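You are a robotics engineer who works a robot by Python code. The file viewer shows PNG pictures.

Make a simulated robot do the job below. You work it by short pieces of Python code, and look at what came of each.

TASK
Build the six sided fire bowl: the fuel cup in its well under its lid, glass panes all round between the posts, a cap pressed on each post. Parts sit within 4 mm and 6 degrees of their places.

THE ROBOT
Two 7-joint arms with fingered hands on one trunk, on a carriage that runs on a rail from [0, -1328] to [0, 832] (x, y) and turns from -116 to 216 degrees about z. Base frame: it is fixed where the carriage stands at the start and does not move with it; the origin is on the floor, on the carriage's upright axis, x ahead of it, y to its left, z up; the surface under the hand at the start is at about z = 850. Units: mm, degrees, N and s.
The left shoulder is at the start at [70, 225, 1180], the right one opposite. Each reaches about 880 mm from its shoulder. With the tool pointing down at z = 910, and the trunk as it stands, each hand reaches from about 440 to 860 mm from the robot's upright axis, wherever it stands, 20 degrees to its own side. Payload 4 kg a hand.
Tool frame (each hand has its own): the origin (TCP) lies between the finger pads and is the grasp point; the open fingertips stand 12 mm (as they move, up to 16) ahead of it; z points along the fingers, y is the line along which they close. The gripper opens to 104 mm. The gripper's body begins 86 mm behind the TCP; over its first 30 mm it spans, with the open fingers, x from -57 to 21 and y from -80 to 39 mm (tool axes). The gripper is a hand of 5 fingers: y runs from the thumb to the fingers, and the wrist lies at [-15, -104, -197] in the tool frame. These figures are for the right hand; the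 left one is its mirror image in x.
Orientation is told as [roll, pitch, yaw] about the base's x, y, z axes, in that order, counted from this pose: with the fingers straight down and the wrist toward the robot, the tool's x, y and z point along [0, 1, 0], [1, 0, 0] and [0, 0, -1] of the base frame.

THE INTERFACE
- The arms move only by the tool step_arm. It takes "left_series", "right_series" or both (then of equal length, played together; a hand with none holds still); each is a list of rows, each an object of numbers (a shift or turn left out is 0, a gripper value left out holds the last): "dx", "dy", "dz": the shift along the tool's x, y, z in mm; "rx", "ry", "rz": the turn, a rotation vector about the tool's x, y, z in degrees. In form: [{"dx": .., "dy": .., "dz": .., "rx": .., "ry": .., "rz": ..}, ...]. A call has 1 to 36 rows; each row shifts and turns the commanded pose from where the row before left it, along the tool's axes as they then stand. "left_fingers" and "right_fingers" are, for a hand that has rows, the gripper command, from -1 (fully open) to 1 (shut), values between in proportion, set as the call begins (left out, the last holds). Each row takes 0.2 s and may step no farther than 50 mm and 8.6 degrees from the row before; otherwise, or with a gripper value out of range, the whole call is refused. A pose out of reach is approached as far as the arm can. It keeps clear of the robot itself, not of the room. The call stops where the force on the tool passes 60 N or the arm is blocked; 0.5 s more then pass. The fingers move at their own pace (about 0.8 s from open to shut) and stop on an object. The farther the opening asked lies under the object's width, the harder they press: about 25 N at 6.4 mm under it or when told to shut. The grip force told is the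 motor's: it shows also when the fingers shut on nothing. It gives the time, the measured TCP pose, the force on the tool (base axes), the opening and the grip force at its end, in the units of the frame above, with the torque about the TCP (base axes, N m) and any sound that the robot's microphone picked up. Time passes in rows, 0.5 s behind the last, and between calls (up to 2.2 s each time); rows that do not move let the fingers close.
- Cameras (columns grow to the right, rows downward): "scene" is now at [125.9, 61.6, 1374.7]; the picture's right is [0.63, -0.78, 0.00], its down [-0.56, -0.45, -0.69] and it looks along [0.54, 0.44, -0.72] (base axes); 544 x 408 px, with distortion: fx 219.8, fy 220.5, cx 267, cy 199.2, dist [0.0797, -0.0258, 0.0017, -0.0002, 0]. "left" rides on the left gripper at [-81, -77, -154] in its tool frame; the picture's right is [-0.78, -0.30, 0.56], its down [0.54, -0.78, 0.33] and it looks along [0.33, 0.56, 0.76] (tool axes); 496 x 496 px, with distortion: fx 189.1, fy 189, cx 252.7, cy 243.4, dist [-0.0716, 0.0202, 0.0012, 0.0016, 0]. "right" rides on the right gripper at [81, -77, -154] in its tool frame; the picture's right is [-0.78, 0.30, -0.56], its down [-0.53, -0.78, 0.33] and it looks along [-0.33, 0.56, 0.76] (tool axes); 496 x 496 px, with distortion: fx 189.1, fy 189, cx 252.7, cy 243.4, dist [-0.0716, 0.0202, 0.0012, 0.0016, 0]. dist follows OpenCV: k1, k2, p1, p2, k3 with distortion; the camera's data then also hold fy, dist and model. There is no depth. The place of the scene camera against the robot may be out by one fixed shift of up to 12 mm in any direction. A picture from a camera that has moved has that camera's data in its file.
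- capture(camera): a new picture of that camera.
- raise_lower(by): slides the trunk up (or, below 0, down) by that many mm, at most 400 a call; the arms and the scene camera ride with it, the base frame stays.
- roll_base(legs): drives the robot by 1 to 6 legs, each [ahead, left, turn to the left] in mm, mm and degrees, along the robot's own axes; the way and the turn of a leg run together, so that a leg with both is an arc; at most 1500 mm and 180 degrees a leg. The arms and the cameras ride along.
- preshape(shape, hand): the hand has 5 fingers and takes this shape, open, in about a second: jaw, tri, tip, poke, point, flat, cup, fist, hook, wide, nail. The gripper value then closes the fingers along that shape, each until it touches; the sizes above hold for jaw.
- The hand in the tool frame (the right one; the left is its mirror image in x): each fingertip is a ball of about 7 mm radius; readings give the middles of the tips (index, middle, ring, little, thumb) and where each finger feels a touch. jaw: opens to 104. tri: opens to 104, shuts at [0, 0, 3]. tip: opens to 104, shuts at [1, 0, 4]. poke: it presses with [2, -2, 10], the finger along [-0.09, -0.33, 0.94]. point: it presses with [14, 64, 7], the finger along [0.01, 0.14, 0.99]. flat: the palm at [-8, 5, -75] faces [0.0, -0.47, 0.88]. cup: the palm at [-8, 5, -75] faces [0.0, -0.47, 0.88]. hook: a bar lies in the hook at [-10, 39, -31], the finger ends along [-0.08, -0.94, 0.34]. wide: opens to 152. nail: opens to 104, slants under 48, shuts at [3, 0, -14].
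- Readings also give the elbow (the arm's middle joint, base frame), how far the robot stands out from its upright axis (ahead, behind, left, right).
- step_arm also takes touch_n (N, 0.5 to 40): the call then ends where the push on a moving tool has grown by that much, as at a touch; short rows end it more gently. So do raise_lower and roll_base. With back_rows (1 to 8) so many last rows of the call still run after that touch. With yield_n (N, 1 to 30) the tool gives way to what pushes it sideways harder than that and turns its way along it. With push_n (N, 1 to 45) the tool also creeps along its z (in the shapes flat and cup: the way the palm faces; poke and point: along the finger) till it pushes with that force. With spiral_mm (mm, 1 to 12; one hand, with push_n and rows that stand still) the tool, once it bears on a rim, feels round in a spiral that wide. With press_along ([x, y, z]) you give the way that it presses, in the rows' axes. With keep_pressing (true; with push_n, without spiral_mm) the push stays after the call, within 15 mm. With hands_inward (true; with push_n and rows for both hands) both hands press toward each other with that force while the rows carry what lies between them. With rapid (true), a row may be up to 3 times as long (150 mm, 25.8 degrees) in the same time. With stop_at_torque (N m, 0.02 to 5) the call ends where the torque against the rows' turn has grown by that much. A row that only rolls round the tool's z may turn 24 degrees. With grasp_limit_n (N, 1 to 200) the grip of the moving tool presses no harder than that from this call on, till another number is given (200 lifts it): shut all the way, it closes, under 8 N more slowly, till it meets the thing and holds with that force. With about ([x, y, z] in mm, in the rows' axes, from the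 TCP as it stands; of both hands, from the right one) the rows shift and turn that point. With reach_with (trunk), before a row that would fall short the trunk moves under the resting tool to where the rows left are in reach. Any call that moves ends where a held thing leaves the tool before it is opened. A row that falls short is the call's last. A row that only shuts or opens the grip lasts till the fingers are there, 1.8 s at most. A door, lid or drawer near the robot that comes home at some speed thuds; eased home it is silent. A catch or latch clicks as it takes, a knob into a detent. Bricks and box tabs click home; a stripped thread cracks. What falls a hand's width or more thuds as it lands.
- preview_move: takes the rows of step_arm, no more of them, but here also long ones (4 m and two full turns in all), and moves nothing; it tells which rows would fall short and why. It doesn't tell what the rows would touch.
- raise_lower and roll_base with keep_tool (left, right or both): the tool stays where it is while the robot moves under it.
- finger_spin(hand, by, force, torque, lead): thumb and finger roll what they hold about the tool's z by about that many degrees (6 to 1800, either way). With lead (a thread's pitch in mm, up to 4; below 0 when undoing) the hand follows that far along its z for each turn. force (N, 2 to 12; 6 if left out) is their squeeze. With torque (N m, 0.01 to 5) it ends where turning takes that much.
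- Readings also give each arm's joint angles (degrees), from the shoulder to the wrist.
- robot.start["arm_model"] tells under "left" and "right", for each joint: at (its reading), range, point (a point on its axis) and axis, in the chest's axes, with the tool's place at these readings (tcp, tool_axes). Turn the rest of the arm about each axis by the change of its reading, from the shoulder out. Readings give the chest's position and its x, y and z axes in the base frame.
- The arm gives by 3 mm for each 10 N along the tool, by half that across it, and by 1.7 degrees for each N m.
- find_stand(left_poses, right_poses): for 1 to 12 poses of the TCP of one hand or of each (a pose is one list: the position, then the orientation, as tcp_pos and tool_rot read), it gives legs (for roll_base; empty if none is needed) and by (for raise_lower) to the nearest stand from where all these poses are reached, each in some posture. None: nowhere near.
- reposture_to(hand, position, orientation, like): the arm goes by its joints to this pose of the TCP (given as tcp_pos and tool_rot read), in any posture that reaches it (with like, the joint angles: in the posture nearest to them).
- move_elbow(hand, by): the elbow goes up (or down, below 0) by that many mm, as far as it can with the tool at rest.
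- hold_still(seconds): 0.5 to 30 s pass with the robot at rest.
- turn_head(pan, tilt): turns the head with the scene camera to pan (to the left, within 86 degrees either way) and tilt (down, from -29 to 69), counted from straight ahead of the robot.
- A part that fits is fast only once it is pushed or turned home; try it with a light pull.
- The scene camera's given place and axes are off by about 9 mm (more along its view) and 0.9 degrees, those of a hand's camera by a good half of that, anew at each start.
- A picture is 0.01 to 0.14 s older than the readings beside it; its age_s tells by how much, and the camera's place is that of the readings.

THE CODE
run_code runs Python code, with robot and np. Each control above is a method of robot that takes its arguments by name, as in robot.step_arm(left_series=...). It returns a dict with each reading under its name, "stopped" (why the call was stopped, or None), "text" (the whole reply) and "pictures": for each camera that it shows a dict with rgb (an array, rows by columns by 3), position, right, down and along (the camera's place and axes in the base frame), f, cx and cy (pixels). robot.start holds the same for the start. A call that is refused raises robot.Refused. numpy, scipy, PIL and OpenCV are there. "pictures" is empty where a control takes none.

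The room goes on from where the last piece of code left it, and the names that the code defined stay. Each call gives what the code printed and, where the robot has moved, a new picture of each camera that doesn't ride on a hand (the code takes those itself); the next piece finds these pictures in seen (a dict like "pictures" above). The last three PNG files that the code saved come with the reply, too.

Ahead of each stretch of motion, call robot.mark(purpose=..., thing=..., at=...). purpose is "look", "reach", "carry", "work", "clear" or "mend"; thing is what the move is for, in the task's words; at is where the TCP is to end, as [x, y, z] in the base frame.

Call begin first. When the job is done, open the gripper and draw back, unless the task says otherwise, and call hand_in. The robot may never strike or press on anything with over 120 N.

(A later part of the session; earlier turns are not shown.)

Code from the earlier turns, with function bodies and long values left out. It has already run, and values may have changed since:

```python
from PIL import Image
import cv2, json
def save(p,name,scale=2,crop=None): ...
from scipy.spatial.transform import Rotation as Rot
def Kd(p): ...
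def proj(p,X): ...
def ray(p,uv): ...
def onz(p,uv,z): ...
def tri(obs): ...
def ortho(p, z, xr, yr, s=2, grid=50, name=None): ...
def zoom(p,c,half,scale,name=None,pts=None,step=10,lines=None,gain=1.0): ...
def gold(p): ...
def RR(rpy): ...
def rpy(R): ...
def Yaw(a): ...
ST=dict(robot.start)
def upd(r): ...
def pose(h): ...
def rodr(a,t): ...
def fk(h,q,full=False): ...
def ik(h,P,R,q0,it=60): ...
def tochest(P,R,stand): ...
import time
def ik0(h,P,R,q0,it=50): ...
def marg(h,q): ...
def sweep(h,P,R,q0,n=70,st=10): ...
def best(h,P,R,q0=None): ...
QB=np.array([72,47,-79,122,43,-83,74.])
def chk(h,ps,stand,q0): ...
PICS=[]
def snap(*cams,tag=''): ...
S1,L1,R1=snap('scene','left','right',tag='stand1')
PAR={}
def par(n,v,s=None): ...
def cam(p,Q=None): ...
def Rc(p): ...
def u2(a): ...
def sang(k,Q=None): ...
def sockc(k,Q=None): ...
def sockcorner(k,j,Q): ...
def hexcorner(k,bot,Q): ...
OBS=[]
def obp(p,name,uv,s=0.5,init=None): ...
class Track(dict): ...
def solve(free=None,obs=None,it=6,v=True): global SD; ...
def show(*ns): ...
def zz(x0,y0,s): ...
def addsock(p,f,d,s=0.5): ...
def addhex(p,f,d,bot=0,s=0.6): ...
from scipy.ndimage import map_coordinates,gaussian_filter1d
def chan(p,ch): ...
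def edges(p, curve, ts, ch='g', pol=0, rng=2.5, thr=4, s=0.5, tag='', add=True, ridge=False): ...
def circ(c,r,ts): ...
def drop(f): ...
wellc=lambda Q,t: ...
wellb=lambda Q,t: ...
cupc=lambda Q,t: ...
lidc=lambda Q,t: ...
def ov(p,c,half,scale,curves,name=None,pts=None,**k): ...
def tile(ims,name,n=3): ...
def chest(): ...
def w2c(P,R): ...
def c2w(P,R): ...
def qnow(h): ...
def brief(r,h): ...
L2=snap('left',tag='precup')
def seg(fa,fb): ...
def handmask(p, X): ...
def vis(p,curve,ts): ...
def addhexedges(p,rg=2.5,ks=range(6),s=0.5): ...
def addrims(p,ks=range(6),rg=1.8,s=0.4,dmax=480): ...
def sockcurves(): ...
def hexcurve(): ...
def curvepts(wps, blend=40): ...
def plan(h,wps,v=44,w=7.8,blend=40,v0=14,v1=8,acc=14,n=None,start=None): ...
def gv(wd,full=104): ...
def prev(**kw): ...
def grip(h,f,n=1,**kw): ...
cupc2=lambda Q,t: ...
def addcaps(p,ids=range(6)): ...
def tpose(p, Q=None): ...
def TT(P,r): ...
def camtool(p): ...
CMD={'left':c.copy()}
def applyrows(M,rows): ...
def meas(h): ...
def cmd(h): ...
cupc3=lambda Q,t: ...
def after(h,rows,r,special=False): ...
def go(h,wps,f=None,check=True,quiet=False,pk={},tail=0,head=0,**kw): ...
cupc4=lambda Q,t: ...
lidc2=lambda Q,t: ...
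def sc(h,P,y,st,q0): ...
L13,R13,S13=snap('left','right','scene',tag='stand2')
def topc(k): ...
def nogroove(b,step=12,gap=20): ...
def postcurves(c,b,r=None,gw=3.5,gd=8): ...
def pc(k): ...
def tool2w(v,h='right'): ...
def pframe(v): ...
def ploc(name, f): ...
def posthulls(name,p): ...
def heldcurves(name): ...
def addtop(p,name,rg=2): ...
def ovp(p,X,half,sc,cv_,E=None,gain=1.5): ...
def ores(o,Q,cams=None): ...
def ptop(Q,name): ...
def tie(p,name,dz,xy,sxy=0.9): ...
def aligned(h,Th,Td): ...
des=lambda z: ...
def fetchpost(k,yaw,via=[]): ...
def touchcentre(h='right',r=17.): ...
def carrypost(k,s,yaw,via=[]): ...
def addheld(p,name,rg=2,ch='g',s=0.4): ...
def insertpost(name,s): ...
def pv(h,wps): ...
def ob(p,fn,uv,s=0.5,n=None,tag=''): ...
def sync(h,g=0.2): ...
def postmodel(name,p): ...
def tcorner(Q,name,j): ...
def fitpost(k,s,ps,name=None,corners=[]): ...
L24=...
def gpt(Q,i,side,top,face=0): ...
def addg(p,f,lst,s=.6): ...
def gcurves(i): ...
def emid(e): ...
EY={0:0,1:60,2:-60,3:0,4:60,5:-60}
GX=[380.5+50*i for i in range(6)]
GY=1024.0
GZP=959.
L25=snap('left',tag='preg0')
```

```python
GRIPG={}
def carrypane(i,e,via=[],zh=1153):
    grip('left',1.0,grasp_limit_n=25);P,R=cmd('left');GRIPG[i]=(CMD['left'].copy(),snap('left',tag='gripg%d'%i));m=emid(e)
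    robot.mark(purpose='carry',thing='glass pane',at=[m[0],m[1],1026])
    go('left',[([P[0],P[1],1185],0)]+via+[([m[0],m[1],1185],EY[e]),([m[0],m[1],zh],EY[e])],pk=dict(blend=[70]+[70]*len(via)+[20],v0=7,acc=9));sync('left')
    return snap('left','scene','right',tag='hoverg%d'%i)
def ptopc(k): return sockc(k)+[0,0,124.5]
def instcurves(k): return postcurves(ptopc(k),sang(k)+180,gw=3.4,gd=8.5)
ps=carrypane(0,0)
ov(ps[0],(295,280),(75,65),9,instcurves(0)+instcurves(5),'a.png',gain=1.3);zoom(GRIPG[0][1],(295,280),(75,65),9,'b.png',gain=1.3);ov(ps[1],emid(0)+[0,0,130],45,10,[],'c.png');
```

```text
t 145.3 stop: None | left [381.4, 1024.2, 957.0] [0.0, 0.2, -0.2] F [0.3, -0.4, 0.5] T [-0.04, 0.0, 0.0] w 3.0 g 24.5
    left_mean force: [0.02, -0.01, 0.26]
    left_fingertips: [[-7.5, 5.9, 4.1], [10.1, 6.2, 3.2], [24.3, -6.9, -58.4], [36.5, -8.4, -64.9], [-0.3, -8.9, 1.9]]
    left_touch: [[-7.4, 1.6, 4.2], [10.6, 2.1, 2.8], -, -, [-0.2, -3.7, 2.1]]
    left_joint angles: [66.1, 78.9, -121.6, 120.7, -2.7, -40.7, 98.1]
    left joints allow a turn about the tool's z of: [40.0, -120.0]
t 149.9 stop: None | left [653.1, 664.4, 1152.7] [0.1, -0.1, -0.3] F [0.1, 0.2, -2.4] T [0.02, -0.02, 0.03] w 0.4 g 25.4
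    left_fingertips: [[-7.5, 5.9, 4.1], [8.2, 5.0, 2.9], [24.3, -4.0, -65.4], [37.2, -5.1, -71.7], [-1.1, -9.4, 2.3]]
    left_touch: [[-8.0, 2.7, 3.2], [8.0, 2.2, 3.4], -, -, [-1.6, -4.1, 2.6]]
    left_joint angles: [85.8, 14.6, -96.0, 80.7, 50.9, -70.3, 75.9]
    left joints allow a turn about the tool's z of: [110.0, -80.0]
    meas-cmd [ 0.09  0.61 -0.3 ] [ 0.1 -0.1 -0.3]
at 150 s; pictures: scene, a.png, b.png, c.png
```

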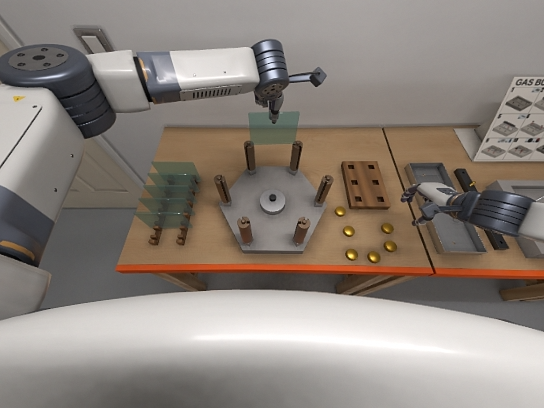

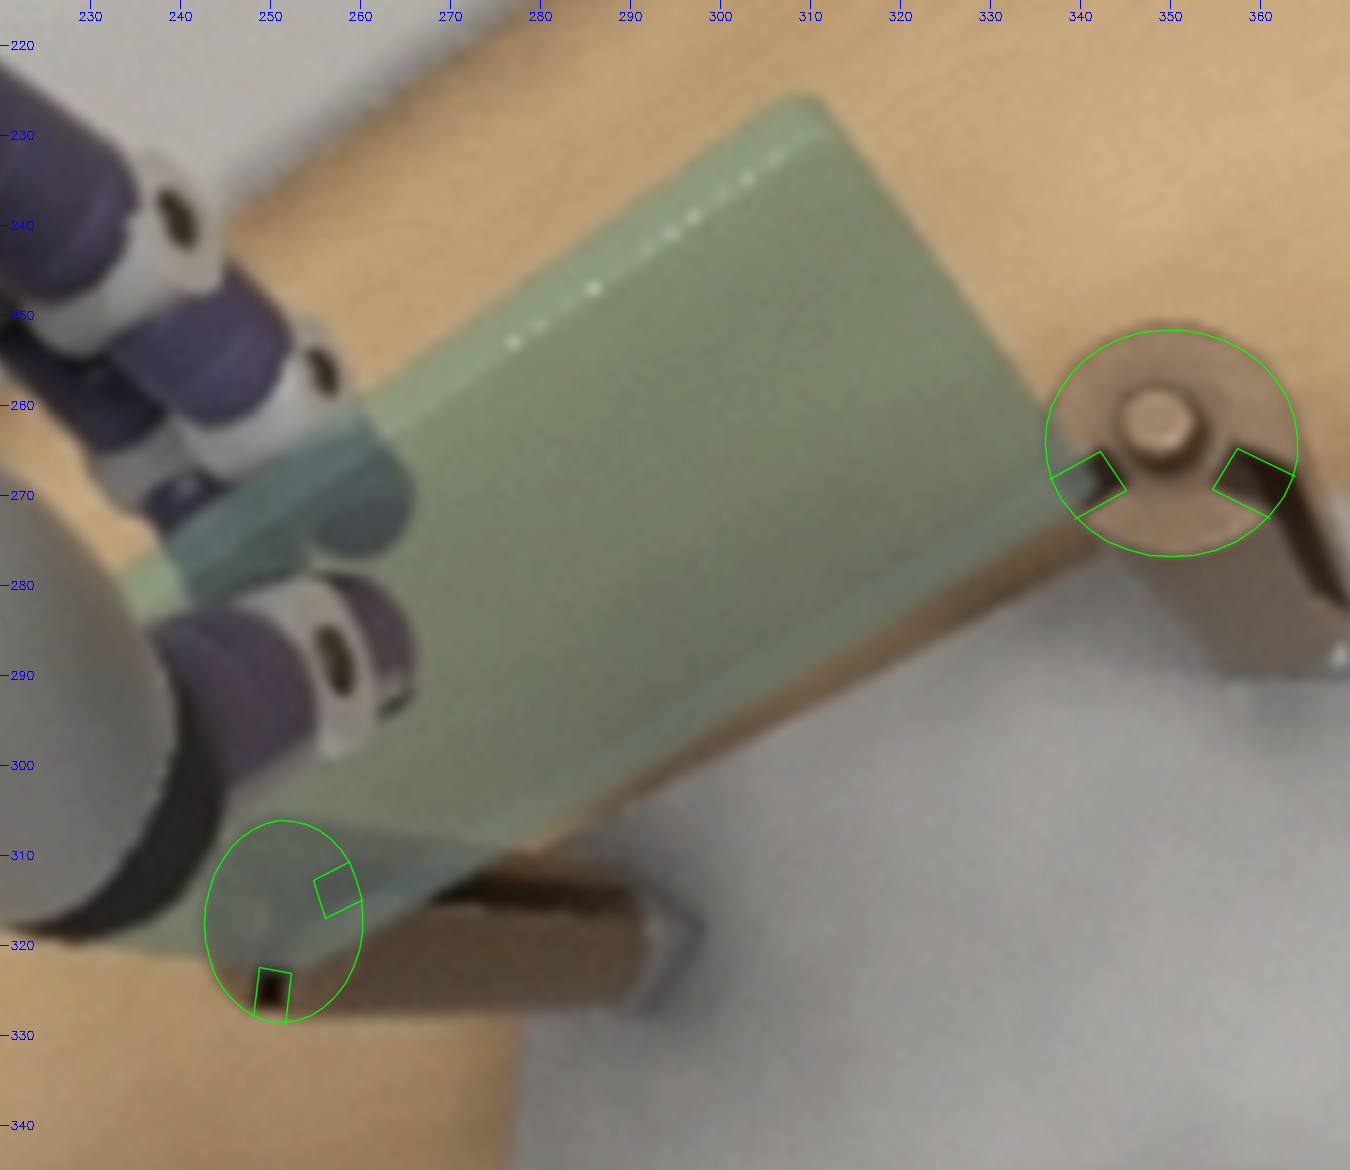

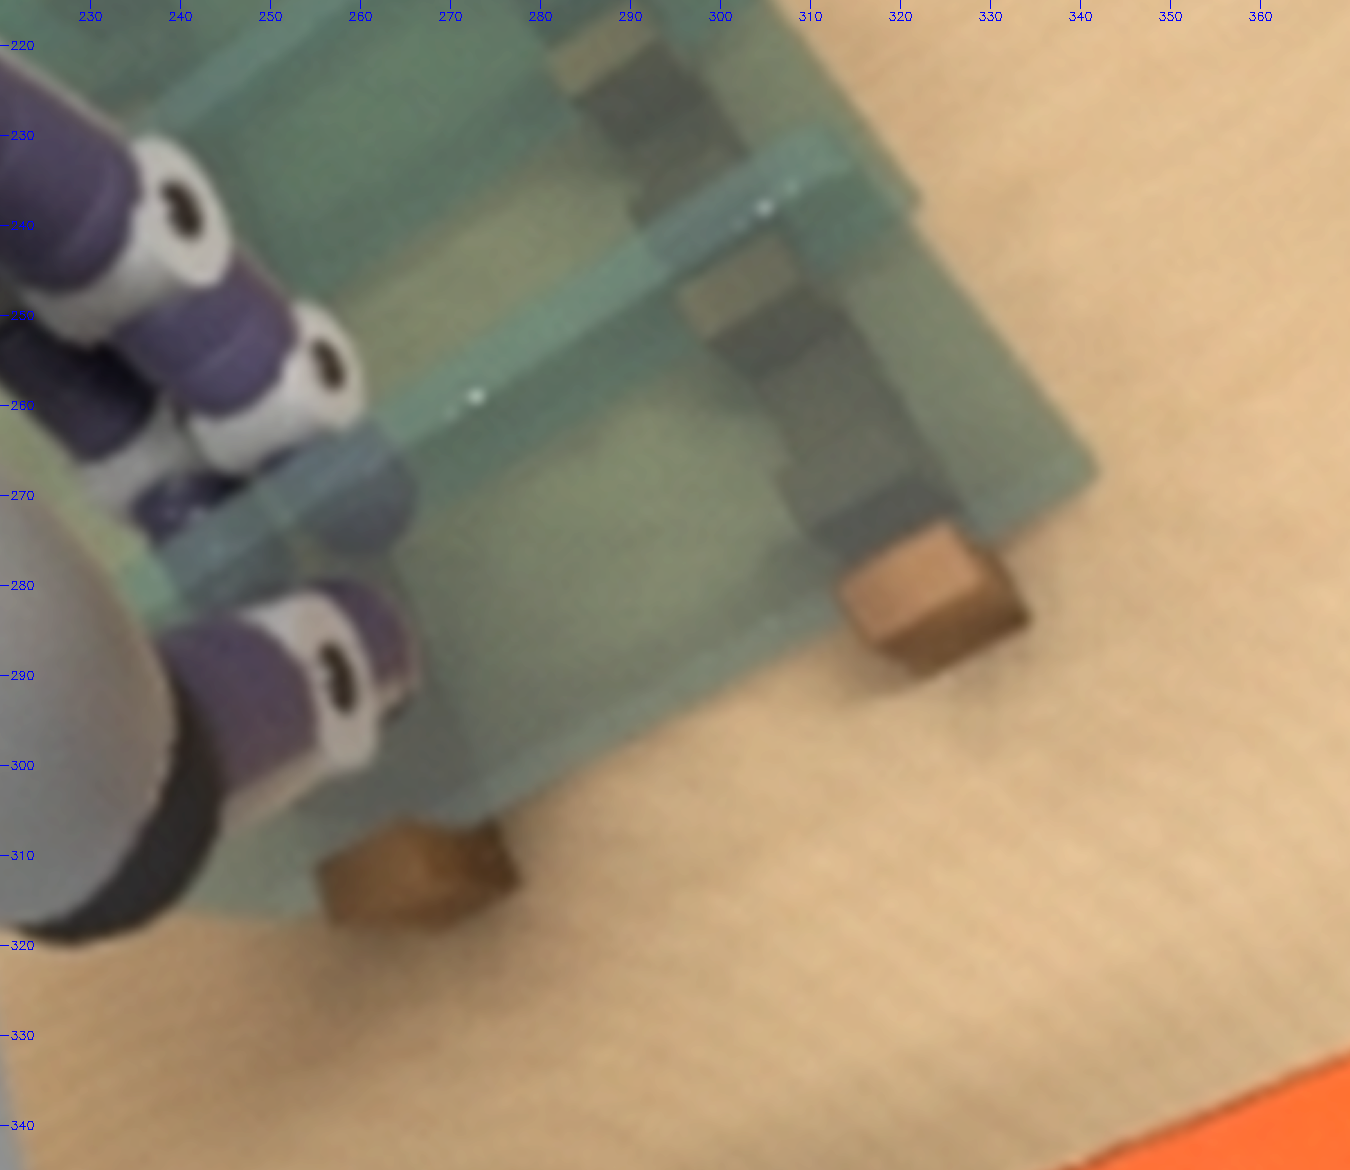

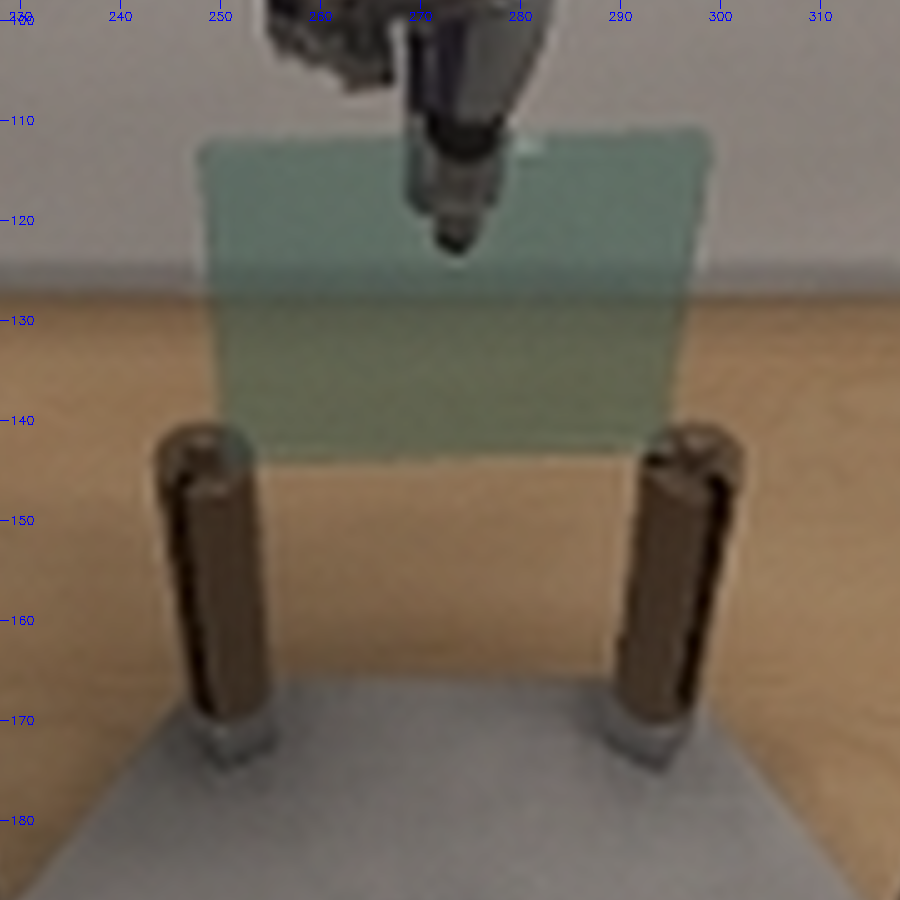

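```python
def gloc(name,a,b):
    def c(Q,t):
        o,R=pframe(Q[name]);d=Q['gdim'];f=lambda s:np.array([s[0]*d[2]/2,s[1]*d[0]/2,s[2]*d[1]])
        return (f(a)*(1-t[:,None])+f(b)*t[:,None])@R.T+o
    return c
CORN=[(a,b,c) for a in(1,-1) for b in(1,-1) for c in(0,1)]
GEDGE=[(a,b) for i,a in enumerate(CORN) for b in CORN[i+1:] if sum(x!=y for x,y in zip(a,b))==1 and a[0]==b[0]]
def gh(name): return [gloc(name,a,b)(PAR,np.linspace(0,1,10)) for a,b in GEDGE]
def addpane(p,name,rg,fine=False,s=.4):
    c=cam(p);X=np.vstack([gloc(name,a,a)(PAR,np.array([0.])) for a in CORN])
    nf=lambda X:(lambda q:200*q[:,:2]/q[:,2:])((X-c['position'])@Rc(c))
    H=cv2.convexHull(nf(X).astype(np.float32));cen=proj(c,X.mean(0));I=np.asarray(p['rgb']).astype(float);GR=chan(p,'gr');out=[]
    for a,b in GEDGE:
        cv_=gloc(name,a,b);ts=np.linspace(.06,.94,16);q=nf(cv_(PAR,np.array([.5])))[0]
        if cv2.pointPolygonTest(H,(float(q[0]),float(q[1])),True)>.02:continue
        A=proj(c,cv_(PAR,ts));t=proj(c,cv_(PAR,ts+1e-2))-A;t/=np.linalg.norm(t,axis=1)[:,None];n=np.stack([-t[:,1],t[:,0]],1);n*=np.sign(((A-cen)*n).sum(1))[:,None]
        d=np.arange(-rg-2.5,rg+2.51,.1);keep=[];uv=[]
        for i in range(len(ts)):
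            if not(5<A[i,0]<I.shape[1]-6 and 5<A[i,1]<I.shape[0]-6):continue
            sm=lambda J:np.mean([map_coordinates(J,[A[i,1]+d*n[i,1]+e*t[i,1],A[i,0]+d*n[i,0]+e*t[i,0]],order=1) for e in(-1,0,1)],0)
            g=sm(GR);gg=-gaussian_filter1d(g,8,order=1)*10;j=25+np.argmax(gg[25:-25])
            if j in(25,len(d)-26) or g[j-20]-g[j+20]<14:continue
            col=np.stack([sm(I[...,k]) for k in range(3)],1);ci,co=col[j-24:j-14].mean(0),col[j+15:j+25].mean(0)
            if co[2]>co[1]+3 and co[0]<140 and co[0]>co[1]:continue # finger outside
            if fine:
                u=(co-ci)/np.linalg.norm(co-ci);pr=gaussian_filter1d(col@u,6,order=1);j2=j-10+np.argmax(pr[j-10:j+11])
                if abs(j2-j)==10:continue
                j=j2
            keep.append(i);uv.append(A[i]+d[j]*n[i])
        if keep:
            tk=ts[keep];ob(p,lambda Q,cv_=cv_,tk=tk:cv_(Q,tk),uv,s,n[keep],name);out+=uv
    return np.array(out).reshape(-1,2)
par('ptz',[124.5],[1])
def itop(k,Q=None):
    Q=PAR if Q is None else Q;v=Q['ip%d'%k];return sockc(k,Q)+[v[0],v[1],Q['ptz'][0]]
for k in range(6):par('ip%d'%k,[0,0,0],[.7,.7,2])
def instcurves(k): return postcurves(itop(k),sang(k)+180+PAR['ip%d'%k][2],gw=3.4,gd=8.5)
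def addinst(p,k,rg=1.5,skip=None,s=.4):
    cv_=lambda Q,t:circ(itop(k,Q),Q['postd'][0],t);c=cam(p);d=c['position']-itop(k);az=np.degrees(np.arctan2(d[1],d[0]))
    t=nogroove(sang(k)+180,10,17);t=vis(p,cv_,t) if p['cam']=='left' else t
    if skip is not None:t=t[[not skip(x) for x in cv_(PAR,t)]] if len(t) else t
    far=abs((t-az+180)%360-180)>95;out=[]
    if far.any():out+=list(edges(p,cv_,t[far],'g',0,rg,6,s,'inst%d'%k))
    if (~far).any():out+=list(edges(p,cv_,t[~far],'g',-1,rg,5,s,'inst%d'%k))
    # body outline
    da=np.degrees(np.arccos(17/np.hypot(*d[:2])))
    for a in(az+da,az-da):
        ln=lambda Q,t,a=a:itop(k,Q)*(1-t[:,None])+sockc(k,Q)*t[:,None]+Q['postd'][0]*u2(a)
        t=np.linspace(.1,.9,9);t=vis(p,ln,t) if p['cam']=='left' else t
        if skip is not None and len(t):t=t[[not skip(x) for x in ln(PAR,t)]]
        if len(t):out+=list(edges(p,ln,t,'g',0,rg,8,s*1.3,'inst%d'%k))
    return np.array(out).reshape(-1,2)
def behind(p,name,m=2):
    c=cam(p);X=np.vstack([gloc(name,a,a)(PAR,np.array([0.])) for a in CORN]);nf=lambda X:(lambda q:200*q[:,:2]/q[:,2:])((X-c['position'])@Rc(c))
    H=cv2.convexHull(nf(X).astype(np.float32))
    return lambda x:cv2.pointPolygonTest(H,tuple(map(float,nf(x[None])[0])),True)>-m
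def fitpane(i,e,ps,name=None,rgs=(7,3,2,1.5),init=None):
    name=name or 'hg%d'%i;M0=GRIPG[i][0];M=0.5*(CMD['left']+meas('left'));M[:3,:3]=CMD['left'][:3,:3]
    T0=TT([GX[i],GY,PAR['gz'][0]],np.eye(3));Tn=M@np.linalg.inv(M0)@T0
    par(name,[*Tn[:3,3],0,0,EY[e]],[6,6,4,3,3,3])
    if init is not None:PAR[name]=np.array(init,float)
    pin=(M0@[0,0,3,1])[:3]-T0[:3,3];pin[0]=0;w=(M@[0,-.9,3,1])[:3];Rm=M[:3,:3]
    ks=((e-1)%6,e)
    for p in ps:
        if p['cam']=='scene':par('n%d'%p['id'],np.zeros(6),[1,1,1,.15,.15,.15])
    for n_,rg in enumerate(rgs):
        drop(lambda o:any(o[0] is p for p in ps));E={}
        OBS.append((ps[0],lambda Q:Rm.T@(pframe(Q[name])[0]+pframe(Q[name])[1]@pin-w),None,None,np.array([1.2,.8,1.2]),name+'tie'))
        for p in ps:
            sc_=p['cam']=='scene';a=[addpane(p,name,min(rg,3) if sc_ else rg,n_>=2)]
            for k in(range(6) if sc_ else ks):
                if not sc_ or k in ks:a.append(addinst(p,k,min(rg,2) if not sc_ else 1.3,behind(p,name)))
            if sc_:addcaps(p);addhexedges(p,1.5,ks=(2,3,4))
            E[p['id']]=np.vstack(a)
        solve(v=False,free=[name,'gdim']+['ip%d'%k for k in ks]+['n%d'%p['id'] for p in ps],obs=[o for o in OBS if any(o[0] is p for p in ps) or o[5] in('gpt',)+tuple('inst%d'%k for k in ks)])
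    solve(v=False)
    report(name,e,ps,E)
def groovept(k,e,r=10.2): 
    a=itop(k);b=itop((e-1)%6 if k==e else e);u=(b-a)/np.linalg.norm(b-a);return a+u*r
def report(name,e,ps,E=None):
    ks=((e-1)%6,e);show(name,'gdim','ptz',*['ip%d'%k for k in ks])
    o,R=pframe(PAR[name]);n=u2(EY[e]);a=u2(EY[e]+90)
    for sgn in(-1,1):
        c=o+R[:,1]*sgn*PAR['gdim'][0]/2;k=min(ks,key=lambda k:np.linalg.norm(itop(k)-c));d=c-groovept(k,e)
        print('corner',sgn,'post',k,'normal %.2f along %.2f up %.2f'%(d@n,d@a,d[2]))
    print([PAR['n%d'%p['id']] for p in ps])
    cv_=gh(name)+instcurves(ks[0])+instcurves(ks[1])
    ims=[zoom(ps[0],(297,280),(72,62),7,lines=[proj(cam(ps[0]),x) for x in cv_],pts=None if E is None else E[ps[0]['id']],gain=1.3)]
    for p in ps[1:]:ims.append(zoom(p,proj(cam(p),o+[0,0,20]),(36,62),7,lines=[proj(cam(p),x) for x in cv_],pts=None if E is None else E[p['id']],gain=1.3))
    Image.fromarray(np.hstack(ims)).save('a.png')
t=time.time();fitpane(0,0,ps[:2]);print(time.time()-t)
```

```text
hg0 [ 646.01  665.21 1053.21    0.82    3.24    3.13] +- [0.67 0.49 0.97 0.17 0.25 0.21]
gdim [145.88 116.54   5.27] +- [0.33 0.76 0.69]
ptz [124.98] +- [0.67]
ip5 [-0.12 -0.48  0.  ] +- [0.45 0.37 2.  ]
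ip0 [-0.17 -0.46  0.  ] +- [0.57 0.51 2.  ]
corner -1 post 5 normal -2.98 along 1.24 up 8.98
corner 1 post 0 normal -10.90 along 2.34 up 11.51
[array([-0.1 ,  0.46, -0.48, -0.11,  0.12, -0.02]), array([ 0.66, -0.72, -0.5 , -0.03,  0.  , -0.07])]
3.957526206970215
at 150 s; pictures: a.png
```

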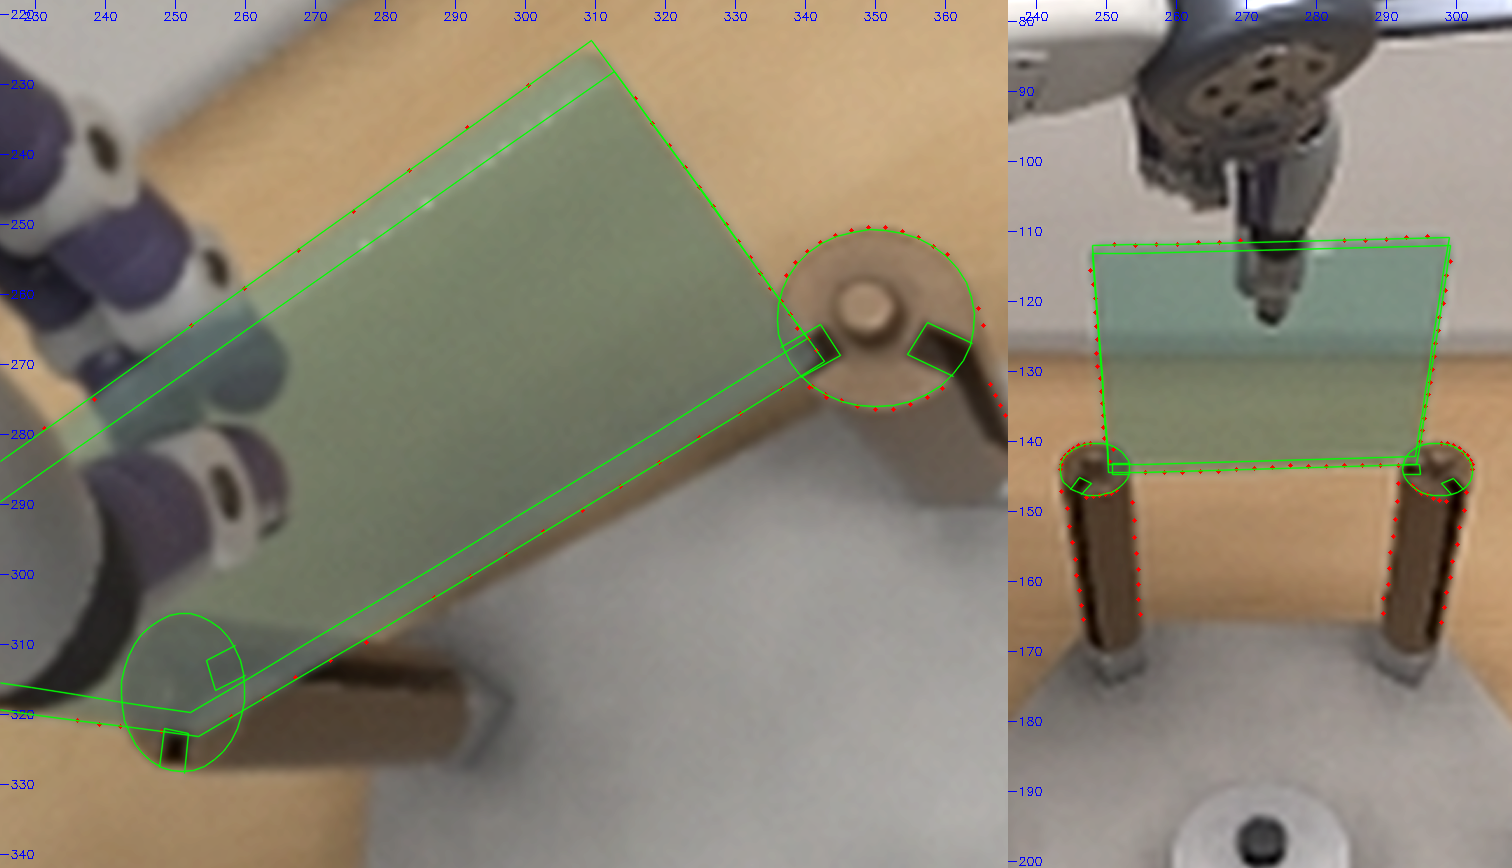

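```python
def panedes(e,z,off=(0,0)):
    a,b=itop((e-1)%6),itop(e);m=0.5*(a+b);u=b-a;ang=np.degrees(np.arctan2(u[1],u[0]))-90
    ang=EY[e]+((ang-EY[e]+90)%180-90)
    # low down the grooves lie on the sockets' line
    w=np.clip((z-925)/119,0,1);mm=w*m[:2]+(1-w)*0.5*(m[:2]+emid(e)[:2])+off[0]*u2(ang)[:2]+off[1]*u2(ang+90)[:2]
    return np.array([mm[0],mm[1],z,0,0,ang])
def panemove(name,e,zs,**kw):
    Th=TT(*pframe(PAR[name]));return go('left',[aligned('left',Th,TT(*pframe(panedes(e,z)))) for z in zs],**kw)
ZT=itop(0)[2];print(ZT)
panemove('hg0',0,[ZT+3.5],pk=dict(v=6,v0=4,v1=3,acc=2,w=1.5))
ps=snap('left','scene',tag='hover2g0')
fitpane(0,0,ps,'hg0b',rgs=(3,2,1.5,1.5),init=panedes(0,ZT+3.5))
```

```text
1042.961557005306
t 151.3 stop: None | left [653.9, 661.7, 1146.6] [-0.5, -3.2, -3.3] F [0.2, 0.7, -3.1] T [0.0, -0.01, -0.02] w 0.0 g 25.1
    left_fingertips: [[-7.5, 5.9, 4.1], [8.2, 5.0, 2.9], [24.3, -4.0, -65.4], [37.2, -5.1, -71.7], [-1.1, -9.4, 2.3]]
    left_touch: [[-7.9, 2.2, 3.7], [8.1, 1.8, 3.2], -, -, [-1.2, -4.6, 3.2]]
    left_joint angles: [84.7, 16.2, -96.7, 83.1, 46.6, -66.9, 76.6]
    left joints allow a turn about the tool's z of: [120.0, -90.0]
    meas-cmd [-0.43 -1.76  0.16] [ 0.3   0.04 -0.11]
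hg0b [ 650.93  665.15 1045.28    1.42    1.54    0.5 ] +- [0.59 0.44 0.84 0.17 0.23 0.21]
gdim [146.24 116.79   5.06] +- [0.28 0.67 0.61]
ptz [125.04] +- [0.58]
ip5 [-0.36 -0.95  0.  ] +- [0.39 0.29 2.  ]
ip0 [-0.17 -0.75  0.  ] +- [0.52 0.42 2.  ]
corner -1 post 5 normal -1.14 along 1.31 up 0.99
corner 1 post 0 normal -2.59 along 2.76 up 4.65
[array([-0.34,  0.87, -0.4 , -0.08,  0.13,  0.02]), array([ 0.53, -0.81, -0.49, -0.03, -0.01, -0.09])]
at 151 s; pictures: scene, a.png
```

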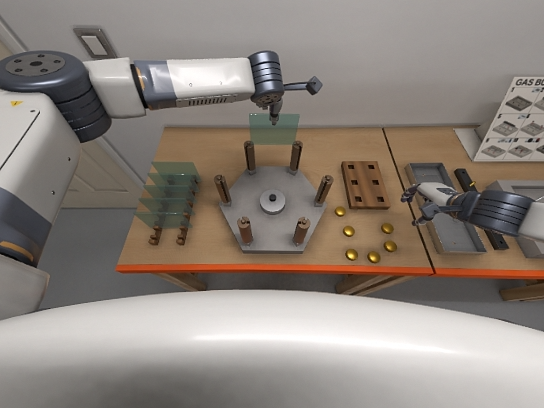

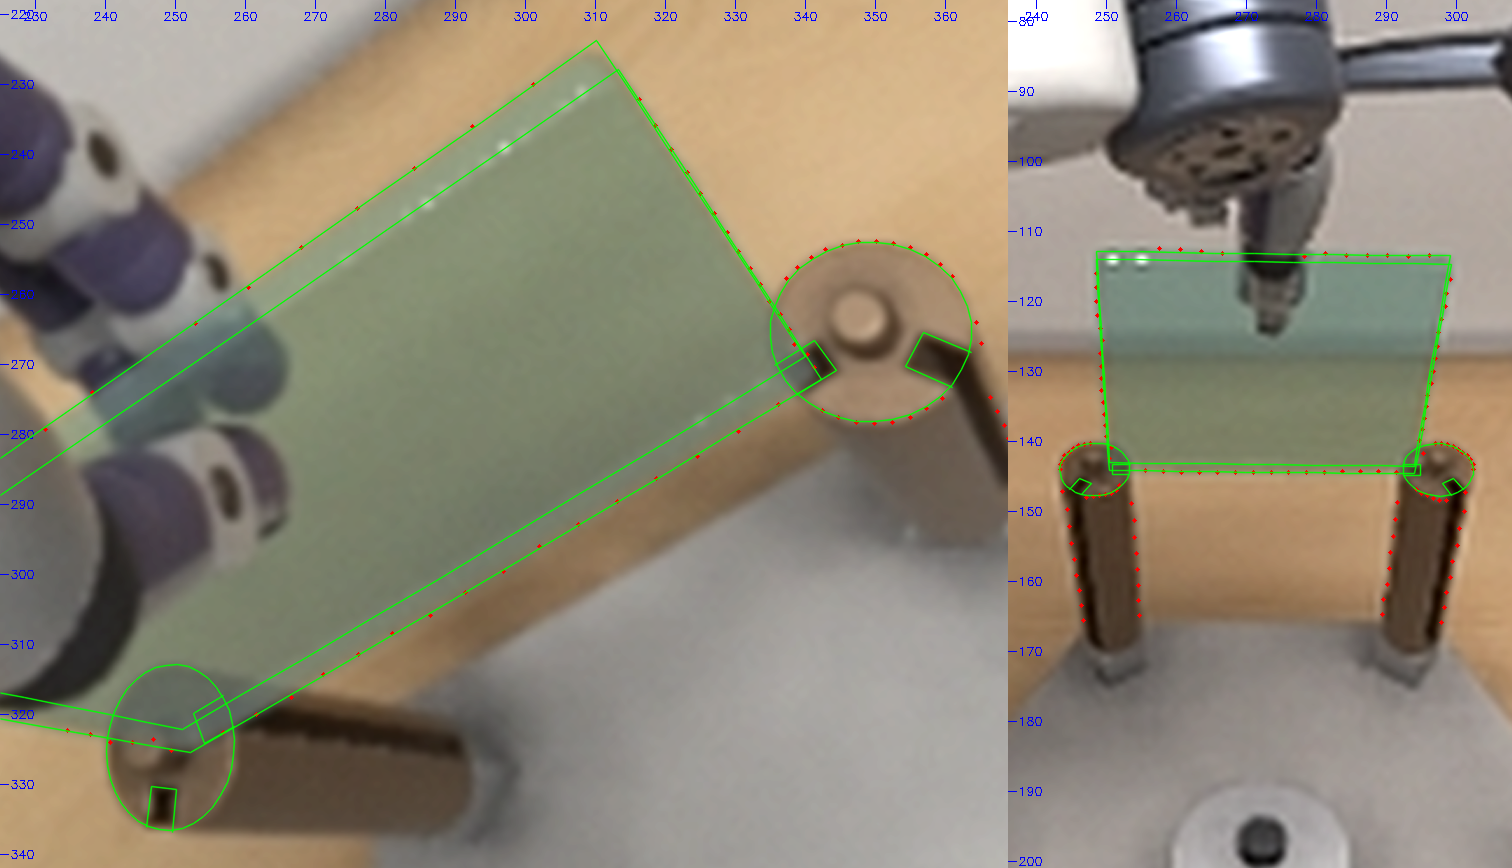

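```python
pa=snap('left');r=upd(robot.hold_still(seconds=1.5));brief(r,'left');pb_=snap('left')
ims=[]
for c in((251,323),(341,269),(310,228)):
    for p in([q for q in PICS if q['tag']=='hoverg0'][0],ps[0],pa,pb_):ims.append(zoom(p,c,12,14,gain=1.5,step=5))
tile(ims,'a.png',4)
```

```text
t 152.8 stop: None | left [653.9, 661.3, 1146.8] [-0.5, -3.2, -3.3] F [0.0, 0.4, -2.5] T [0.02, -0.03, 0.03] w 0.7 g 25.1
    left_mean force: [0.06, -0.19, -2.68]
    left_fingertips: [[-10.3, 5.4, 4.3], [8.3, 5.9, 2.7], [24.3, -4.0, -65.4], [37.2, -5.1, -71.7], [-1.1, -9.4, 2.3]]
    left_touch: [[-11.0, 2.1, 3.2], [7.9, 1.9, 2.8], -, -, [-1.0, -4.3, 3.3]]
    left_joint angles: [84.7, 16.1, -96.7, 83.1, 46.6, -66.9, 76.5]
at 153 s; pictures: scene, a.png
```

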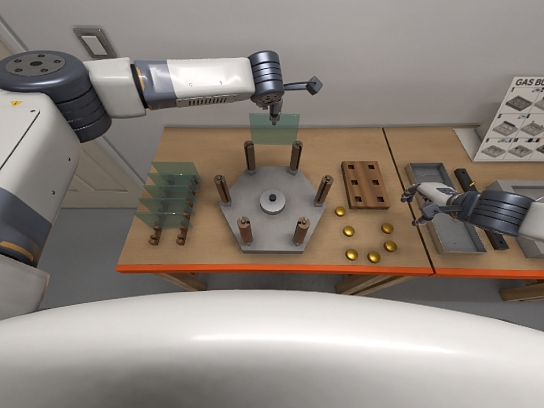

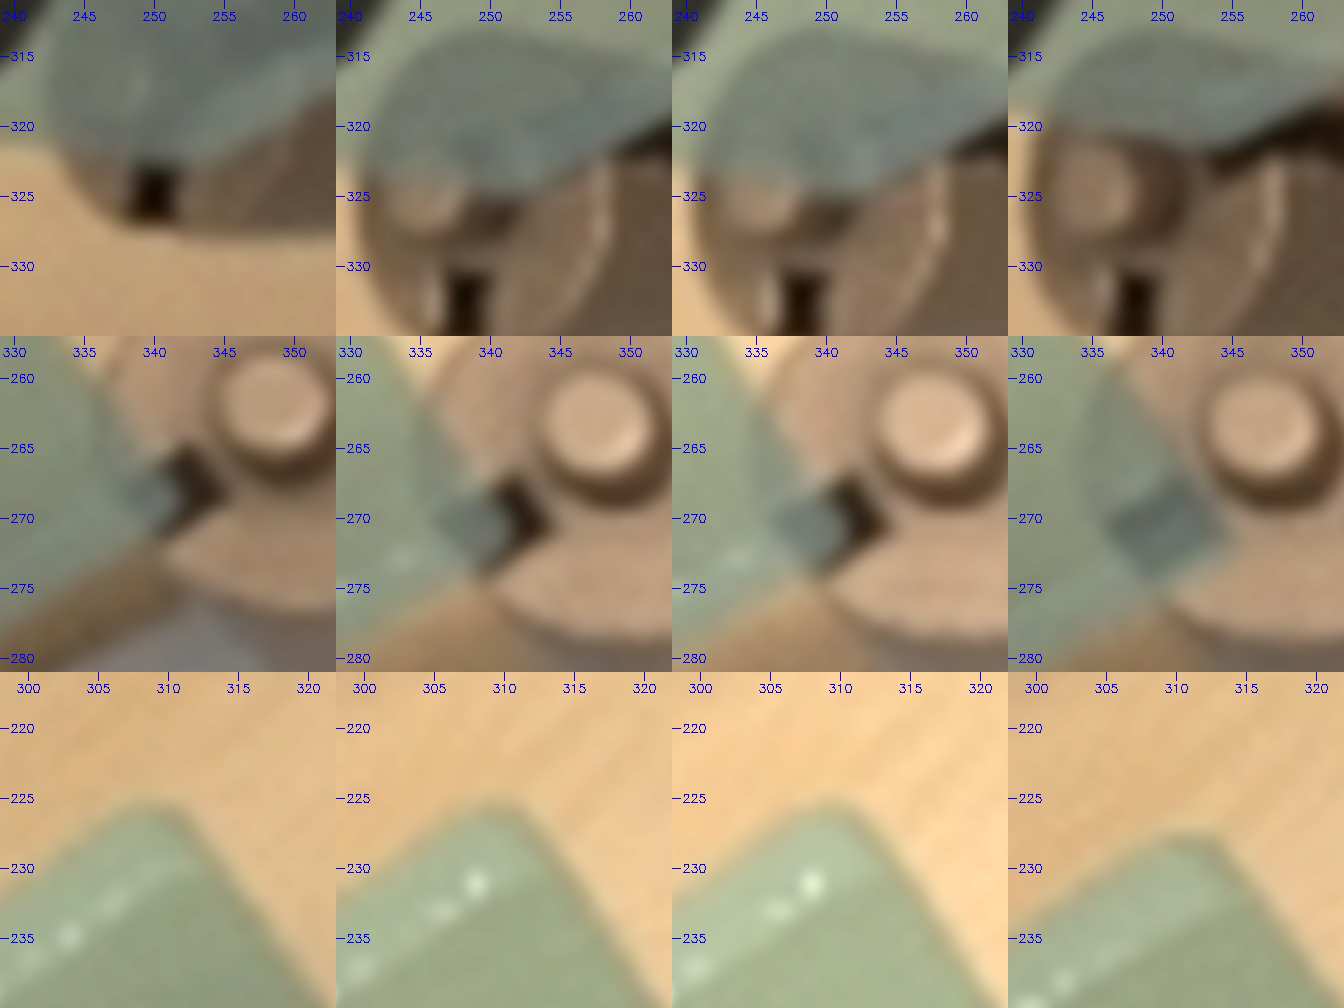

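```python
robot.mark(purpose='mend',thing='glass pane',at=list(ST['left_tcp_pos']))
seqp=[pb_]
r=upd(robot.step_arm(left_series=[dict(dz=0)]*2,grasp_limit_n=14));print(r['left_width'],r['left_grasp_force'],r['left_fingertips'],r.get('left_touch'),r['left_force']);seqp.append(snap('left'))
for k in range(3):
    r=upd(robot.hold_still(seconds=.8));print(r['left_width'],r['left_grasp_force'],r['left_fingertips'],r.get('left_touch'),r['left_force']);seqp.append(snap('left'))
ims=[]
for c,hh in(((251,323),12),((341,269),12),((310,228),12),((250,272),24)):
    for p in seqp:ims.append(zoom(p,c,hh,144/hh,gain=1.5,step=5))
tile(ims,'a.png',5)
```

```text
1.3 14.9 [[-7.5, 7.1, 3.6], [7.3, 5.9, 3.0], [24.3, -4.0, -65.4], [37.2, -5.1, -71.7], [-1.1, -9.4, 2.3]] [[-8.7, 2.8, 4.2], [7.1, 0.8, 2.9], None, None, [-1.1, -4.1, 2.3]] [-0.4, 0.5, -2.5]
1.4 13.8 [[-7.4, 5.7, 4.4], [7.3, 5.9, 3.0], [24.3, -4.0, -65.4], [37.2, -5.1, -71.7], [-1.3, -9.8, 3.0]] [[-8.2, 2.1, 4.3], [6.3, 1.2, 3.2], None, None, [-0.8, -3.5, 2.8]] [-0.6, 0.8, -2.2]
1.6 14.4 [[-10.6, 5.8, 3.8], [8.1, 6.5, 3.2], [24.3, -4.0, -65.4], [37.2, -5.1, -71.7], [-1.3, -9.8, 3.0]] [[-10.0, 1.9, 3.4], [8.1, 1.7, 3.2], None, None, [-1.2, -5.3, 3.1]] [-0.3, 0.1, -2.5]
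1.6 14.1 [[-8.1, 6.9, 3.8], [8.1, 6.5, 3.2], [24.3, -4.0, -65.4], [37.2, -5.1, -71.7], [-0.7, -8.6, 2.4]] [[-9.1, 2.0, 4.3], [7.3, 1.2, 3.0], None, None, [-0.9, -3.9, 2.7]] [-0.6, 0.3, -2.0]
at 156 s; pictures: scene, a.png
```

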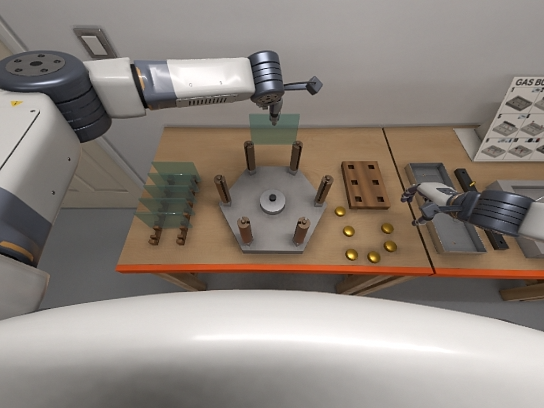

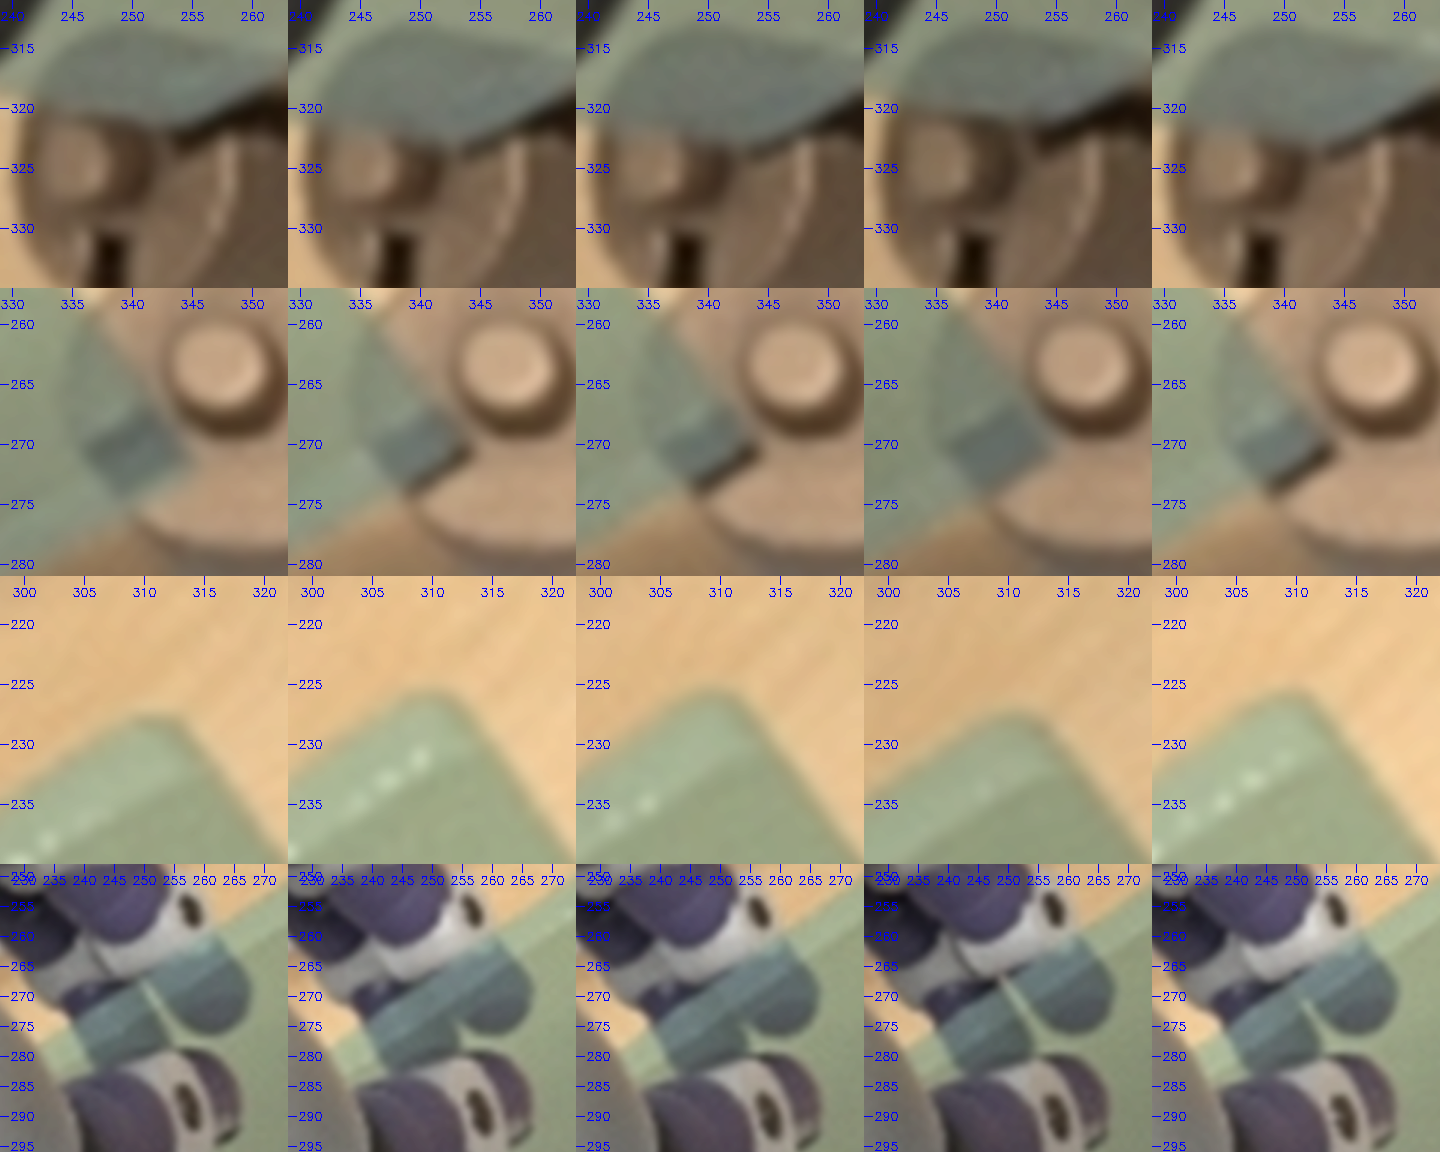

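```python
def quickpane(i,e,pl,name,init,rgs=(4,2,1.5)):
    # fit only the pane (and picture offsets), the rest stays
    M0=GRIPG[i][0];st=pl[0]['st'];M=0.5*(CMD['left']+TT(st['left_tcp_pos'],st['left_tool_rot']));M[:3,:3]=CMD['left'][:3,:3]
    par(name,init,[6,6,4,3,3,3])
    pin=(M0@[0,0,3,1])[:3]-[GX[i],GY,PAR['gz'][0]];pin[0]=0;w=(M@[0,-.9,3,1])[:3];Rm=M[:3,:3];ks=((e-1)%6,e)
    for p in pl:
        if p['cam']=='scene' and 'n%d'%p['id'] not in PAR:par('n%d'%p['id'],np.zeros(6),[1,1,1,.15,.15,.15])
    for n_,rg in enumerate(rgs):
        drop(lambda o:any(o[0] is p for p in pl));E={};n0=len(OBS)
        OBS.append((pl[0],lambda Q:Rm.T@(pframe(Q[name])[0]+pframe(Q[name])[1]@pin-w),None,None,np.array([1.5,.8,1.2]),name+'tie'))
        for p in pl:
            sc_=p['cam']=='scene';a=[addpane(p,name,min(rg,3) if sc_ else rg,n_>=1)]
            for k in ks:a.append(addinst(p,k,min(rg,2) if not sc_ else 1.3,behind(p,name)))
            if sc_:addcaps(p)
            E[p['id']]=np.vstack(a)
        solve(v=False,free=[name]+['n%d'%p['id'] for p in pl],obs=OBS[n0:])
    del OBS[n0:]
    return E
def corners(name,e):
    ks=((e-1)%6,e);o,R=pframe(PAR[name]);n=u2(EY[e]);a=u2(EY[e]+90);out=[]
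    for sgn in(-1,1):
        c=o+R[:,1]*sgn*PAR['gdim'][0]/2;k=min(ks,key=lambda k:np.linalg.norm(itop(k)-c));d=c-groovept(k,e,(165-PAR['gdim'][0])/2)
        out+=[d@n,d@a,d[2]]
    return np.array(out)
V=[]
for j,p in enumerate([pa]+seqp):
    quickpane(0,0,[p],'tmp',PAR['hg0b']);V.append(PAR['tmp'].copy());print(PAR['tmp'],corners('tmp',0))
Sx=snap('scene');E=quickpane(0,0,[seqp[-1],Sx],'tmp',PAR['hg0b']);report('tmp',0,[seqp[-1],Sx],E)
```

```text
[ 650.88  664.89 1044.65    1.46    1.6     0.47] [-1.23  1.87  0.31 -2.62  1.69  4.08]
[ 650.85  660.41 1044.63   -0.63    1.63   -2.87] [-5.48 -2.54  3.08  1.59 -2.86  1.27]
[ 652.01  661.61 1043.64    0.19    1.17   -0.19] [-0.92 -1.44  0.95 -0.66 -1.57  1.42]
[ 651.85  660.99 1044.38   -0.36    0.7    -0.08] [-0.92 -2.06  2.38 -0.97 -2.19  1.47]
[ 652.43  659.6  1043.37   -1.12    0.73   -1.86] [-2.62 -3.4   2.37  1.87 -3.64 -0.53]
[ 652.07  661.32 1044.03   -0.22    0.73   -0.07] [-0.7  -1.73  1.85 -0.76 -1.86  1.3 ]
tmp [ 652.08  661.88 1044.94   -0.08    0.67   -0.12] +- [0.33 0.27 0.54 0.18 0.15 0.2 ]
gdim [146.24 116.79   5.06] +- None
ptz [125.04] +- None
ip5 [-0.36 -0.95  0.  ] +- None
ip0 [-0.17 -0.75  0.  ] +- None
corner -1 post 5 normal -0.76 along -1.99 up 2.58
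corner 1 post 0 normal -0.68 along -0.48 up 2.38
[array([-0.43,  0.8 , -0.38, -0.09,  0.13,  0.01]), array([ 0.39, -0.78, -0.26, -0.04, -0.01, -0.09])]
at 156 s; pictures: a.png
```

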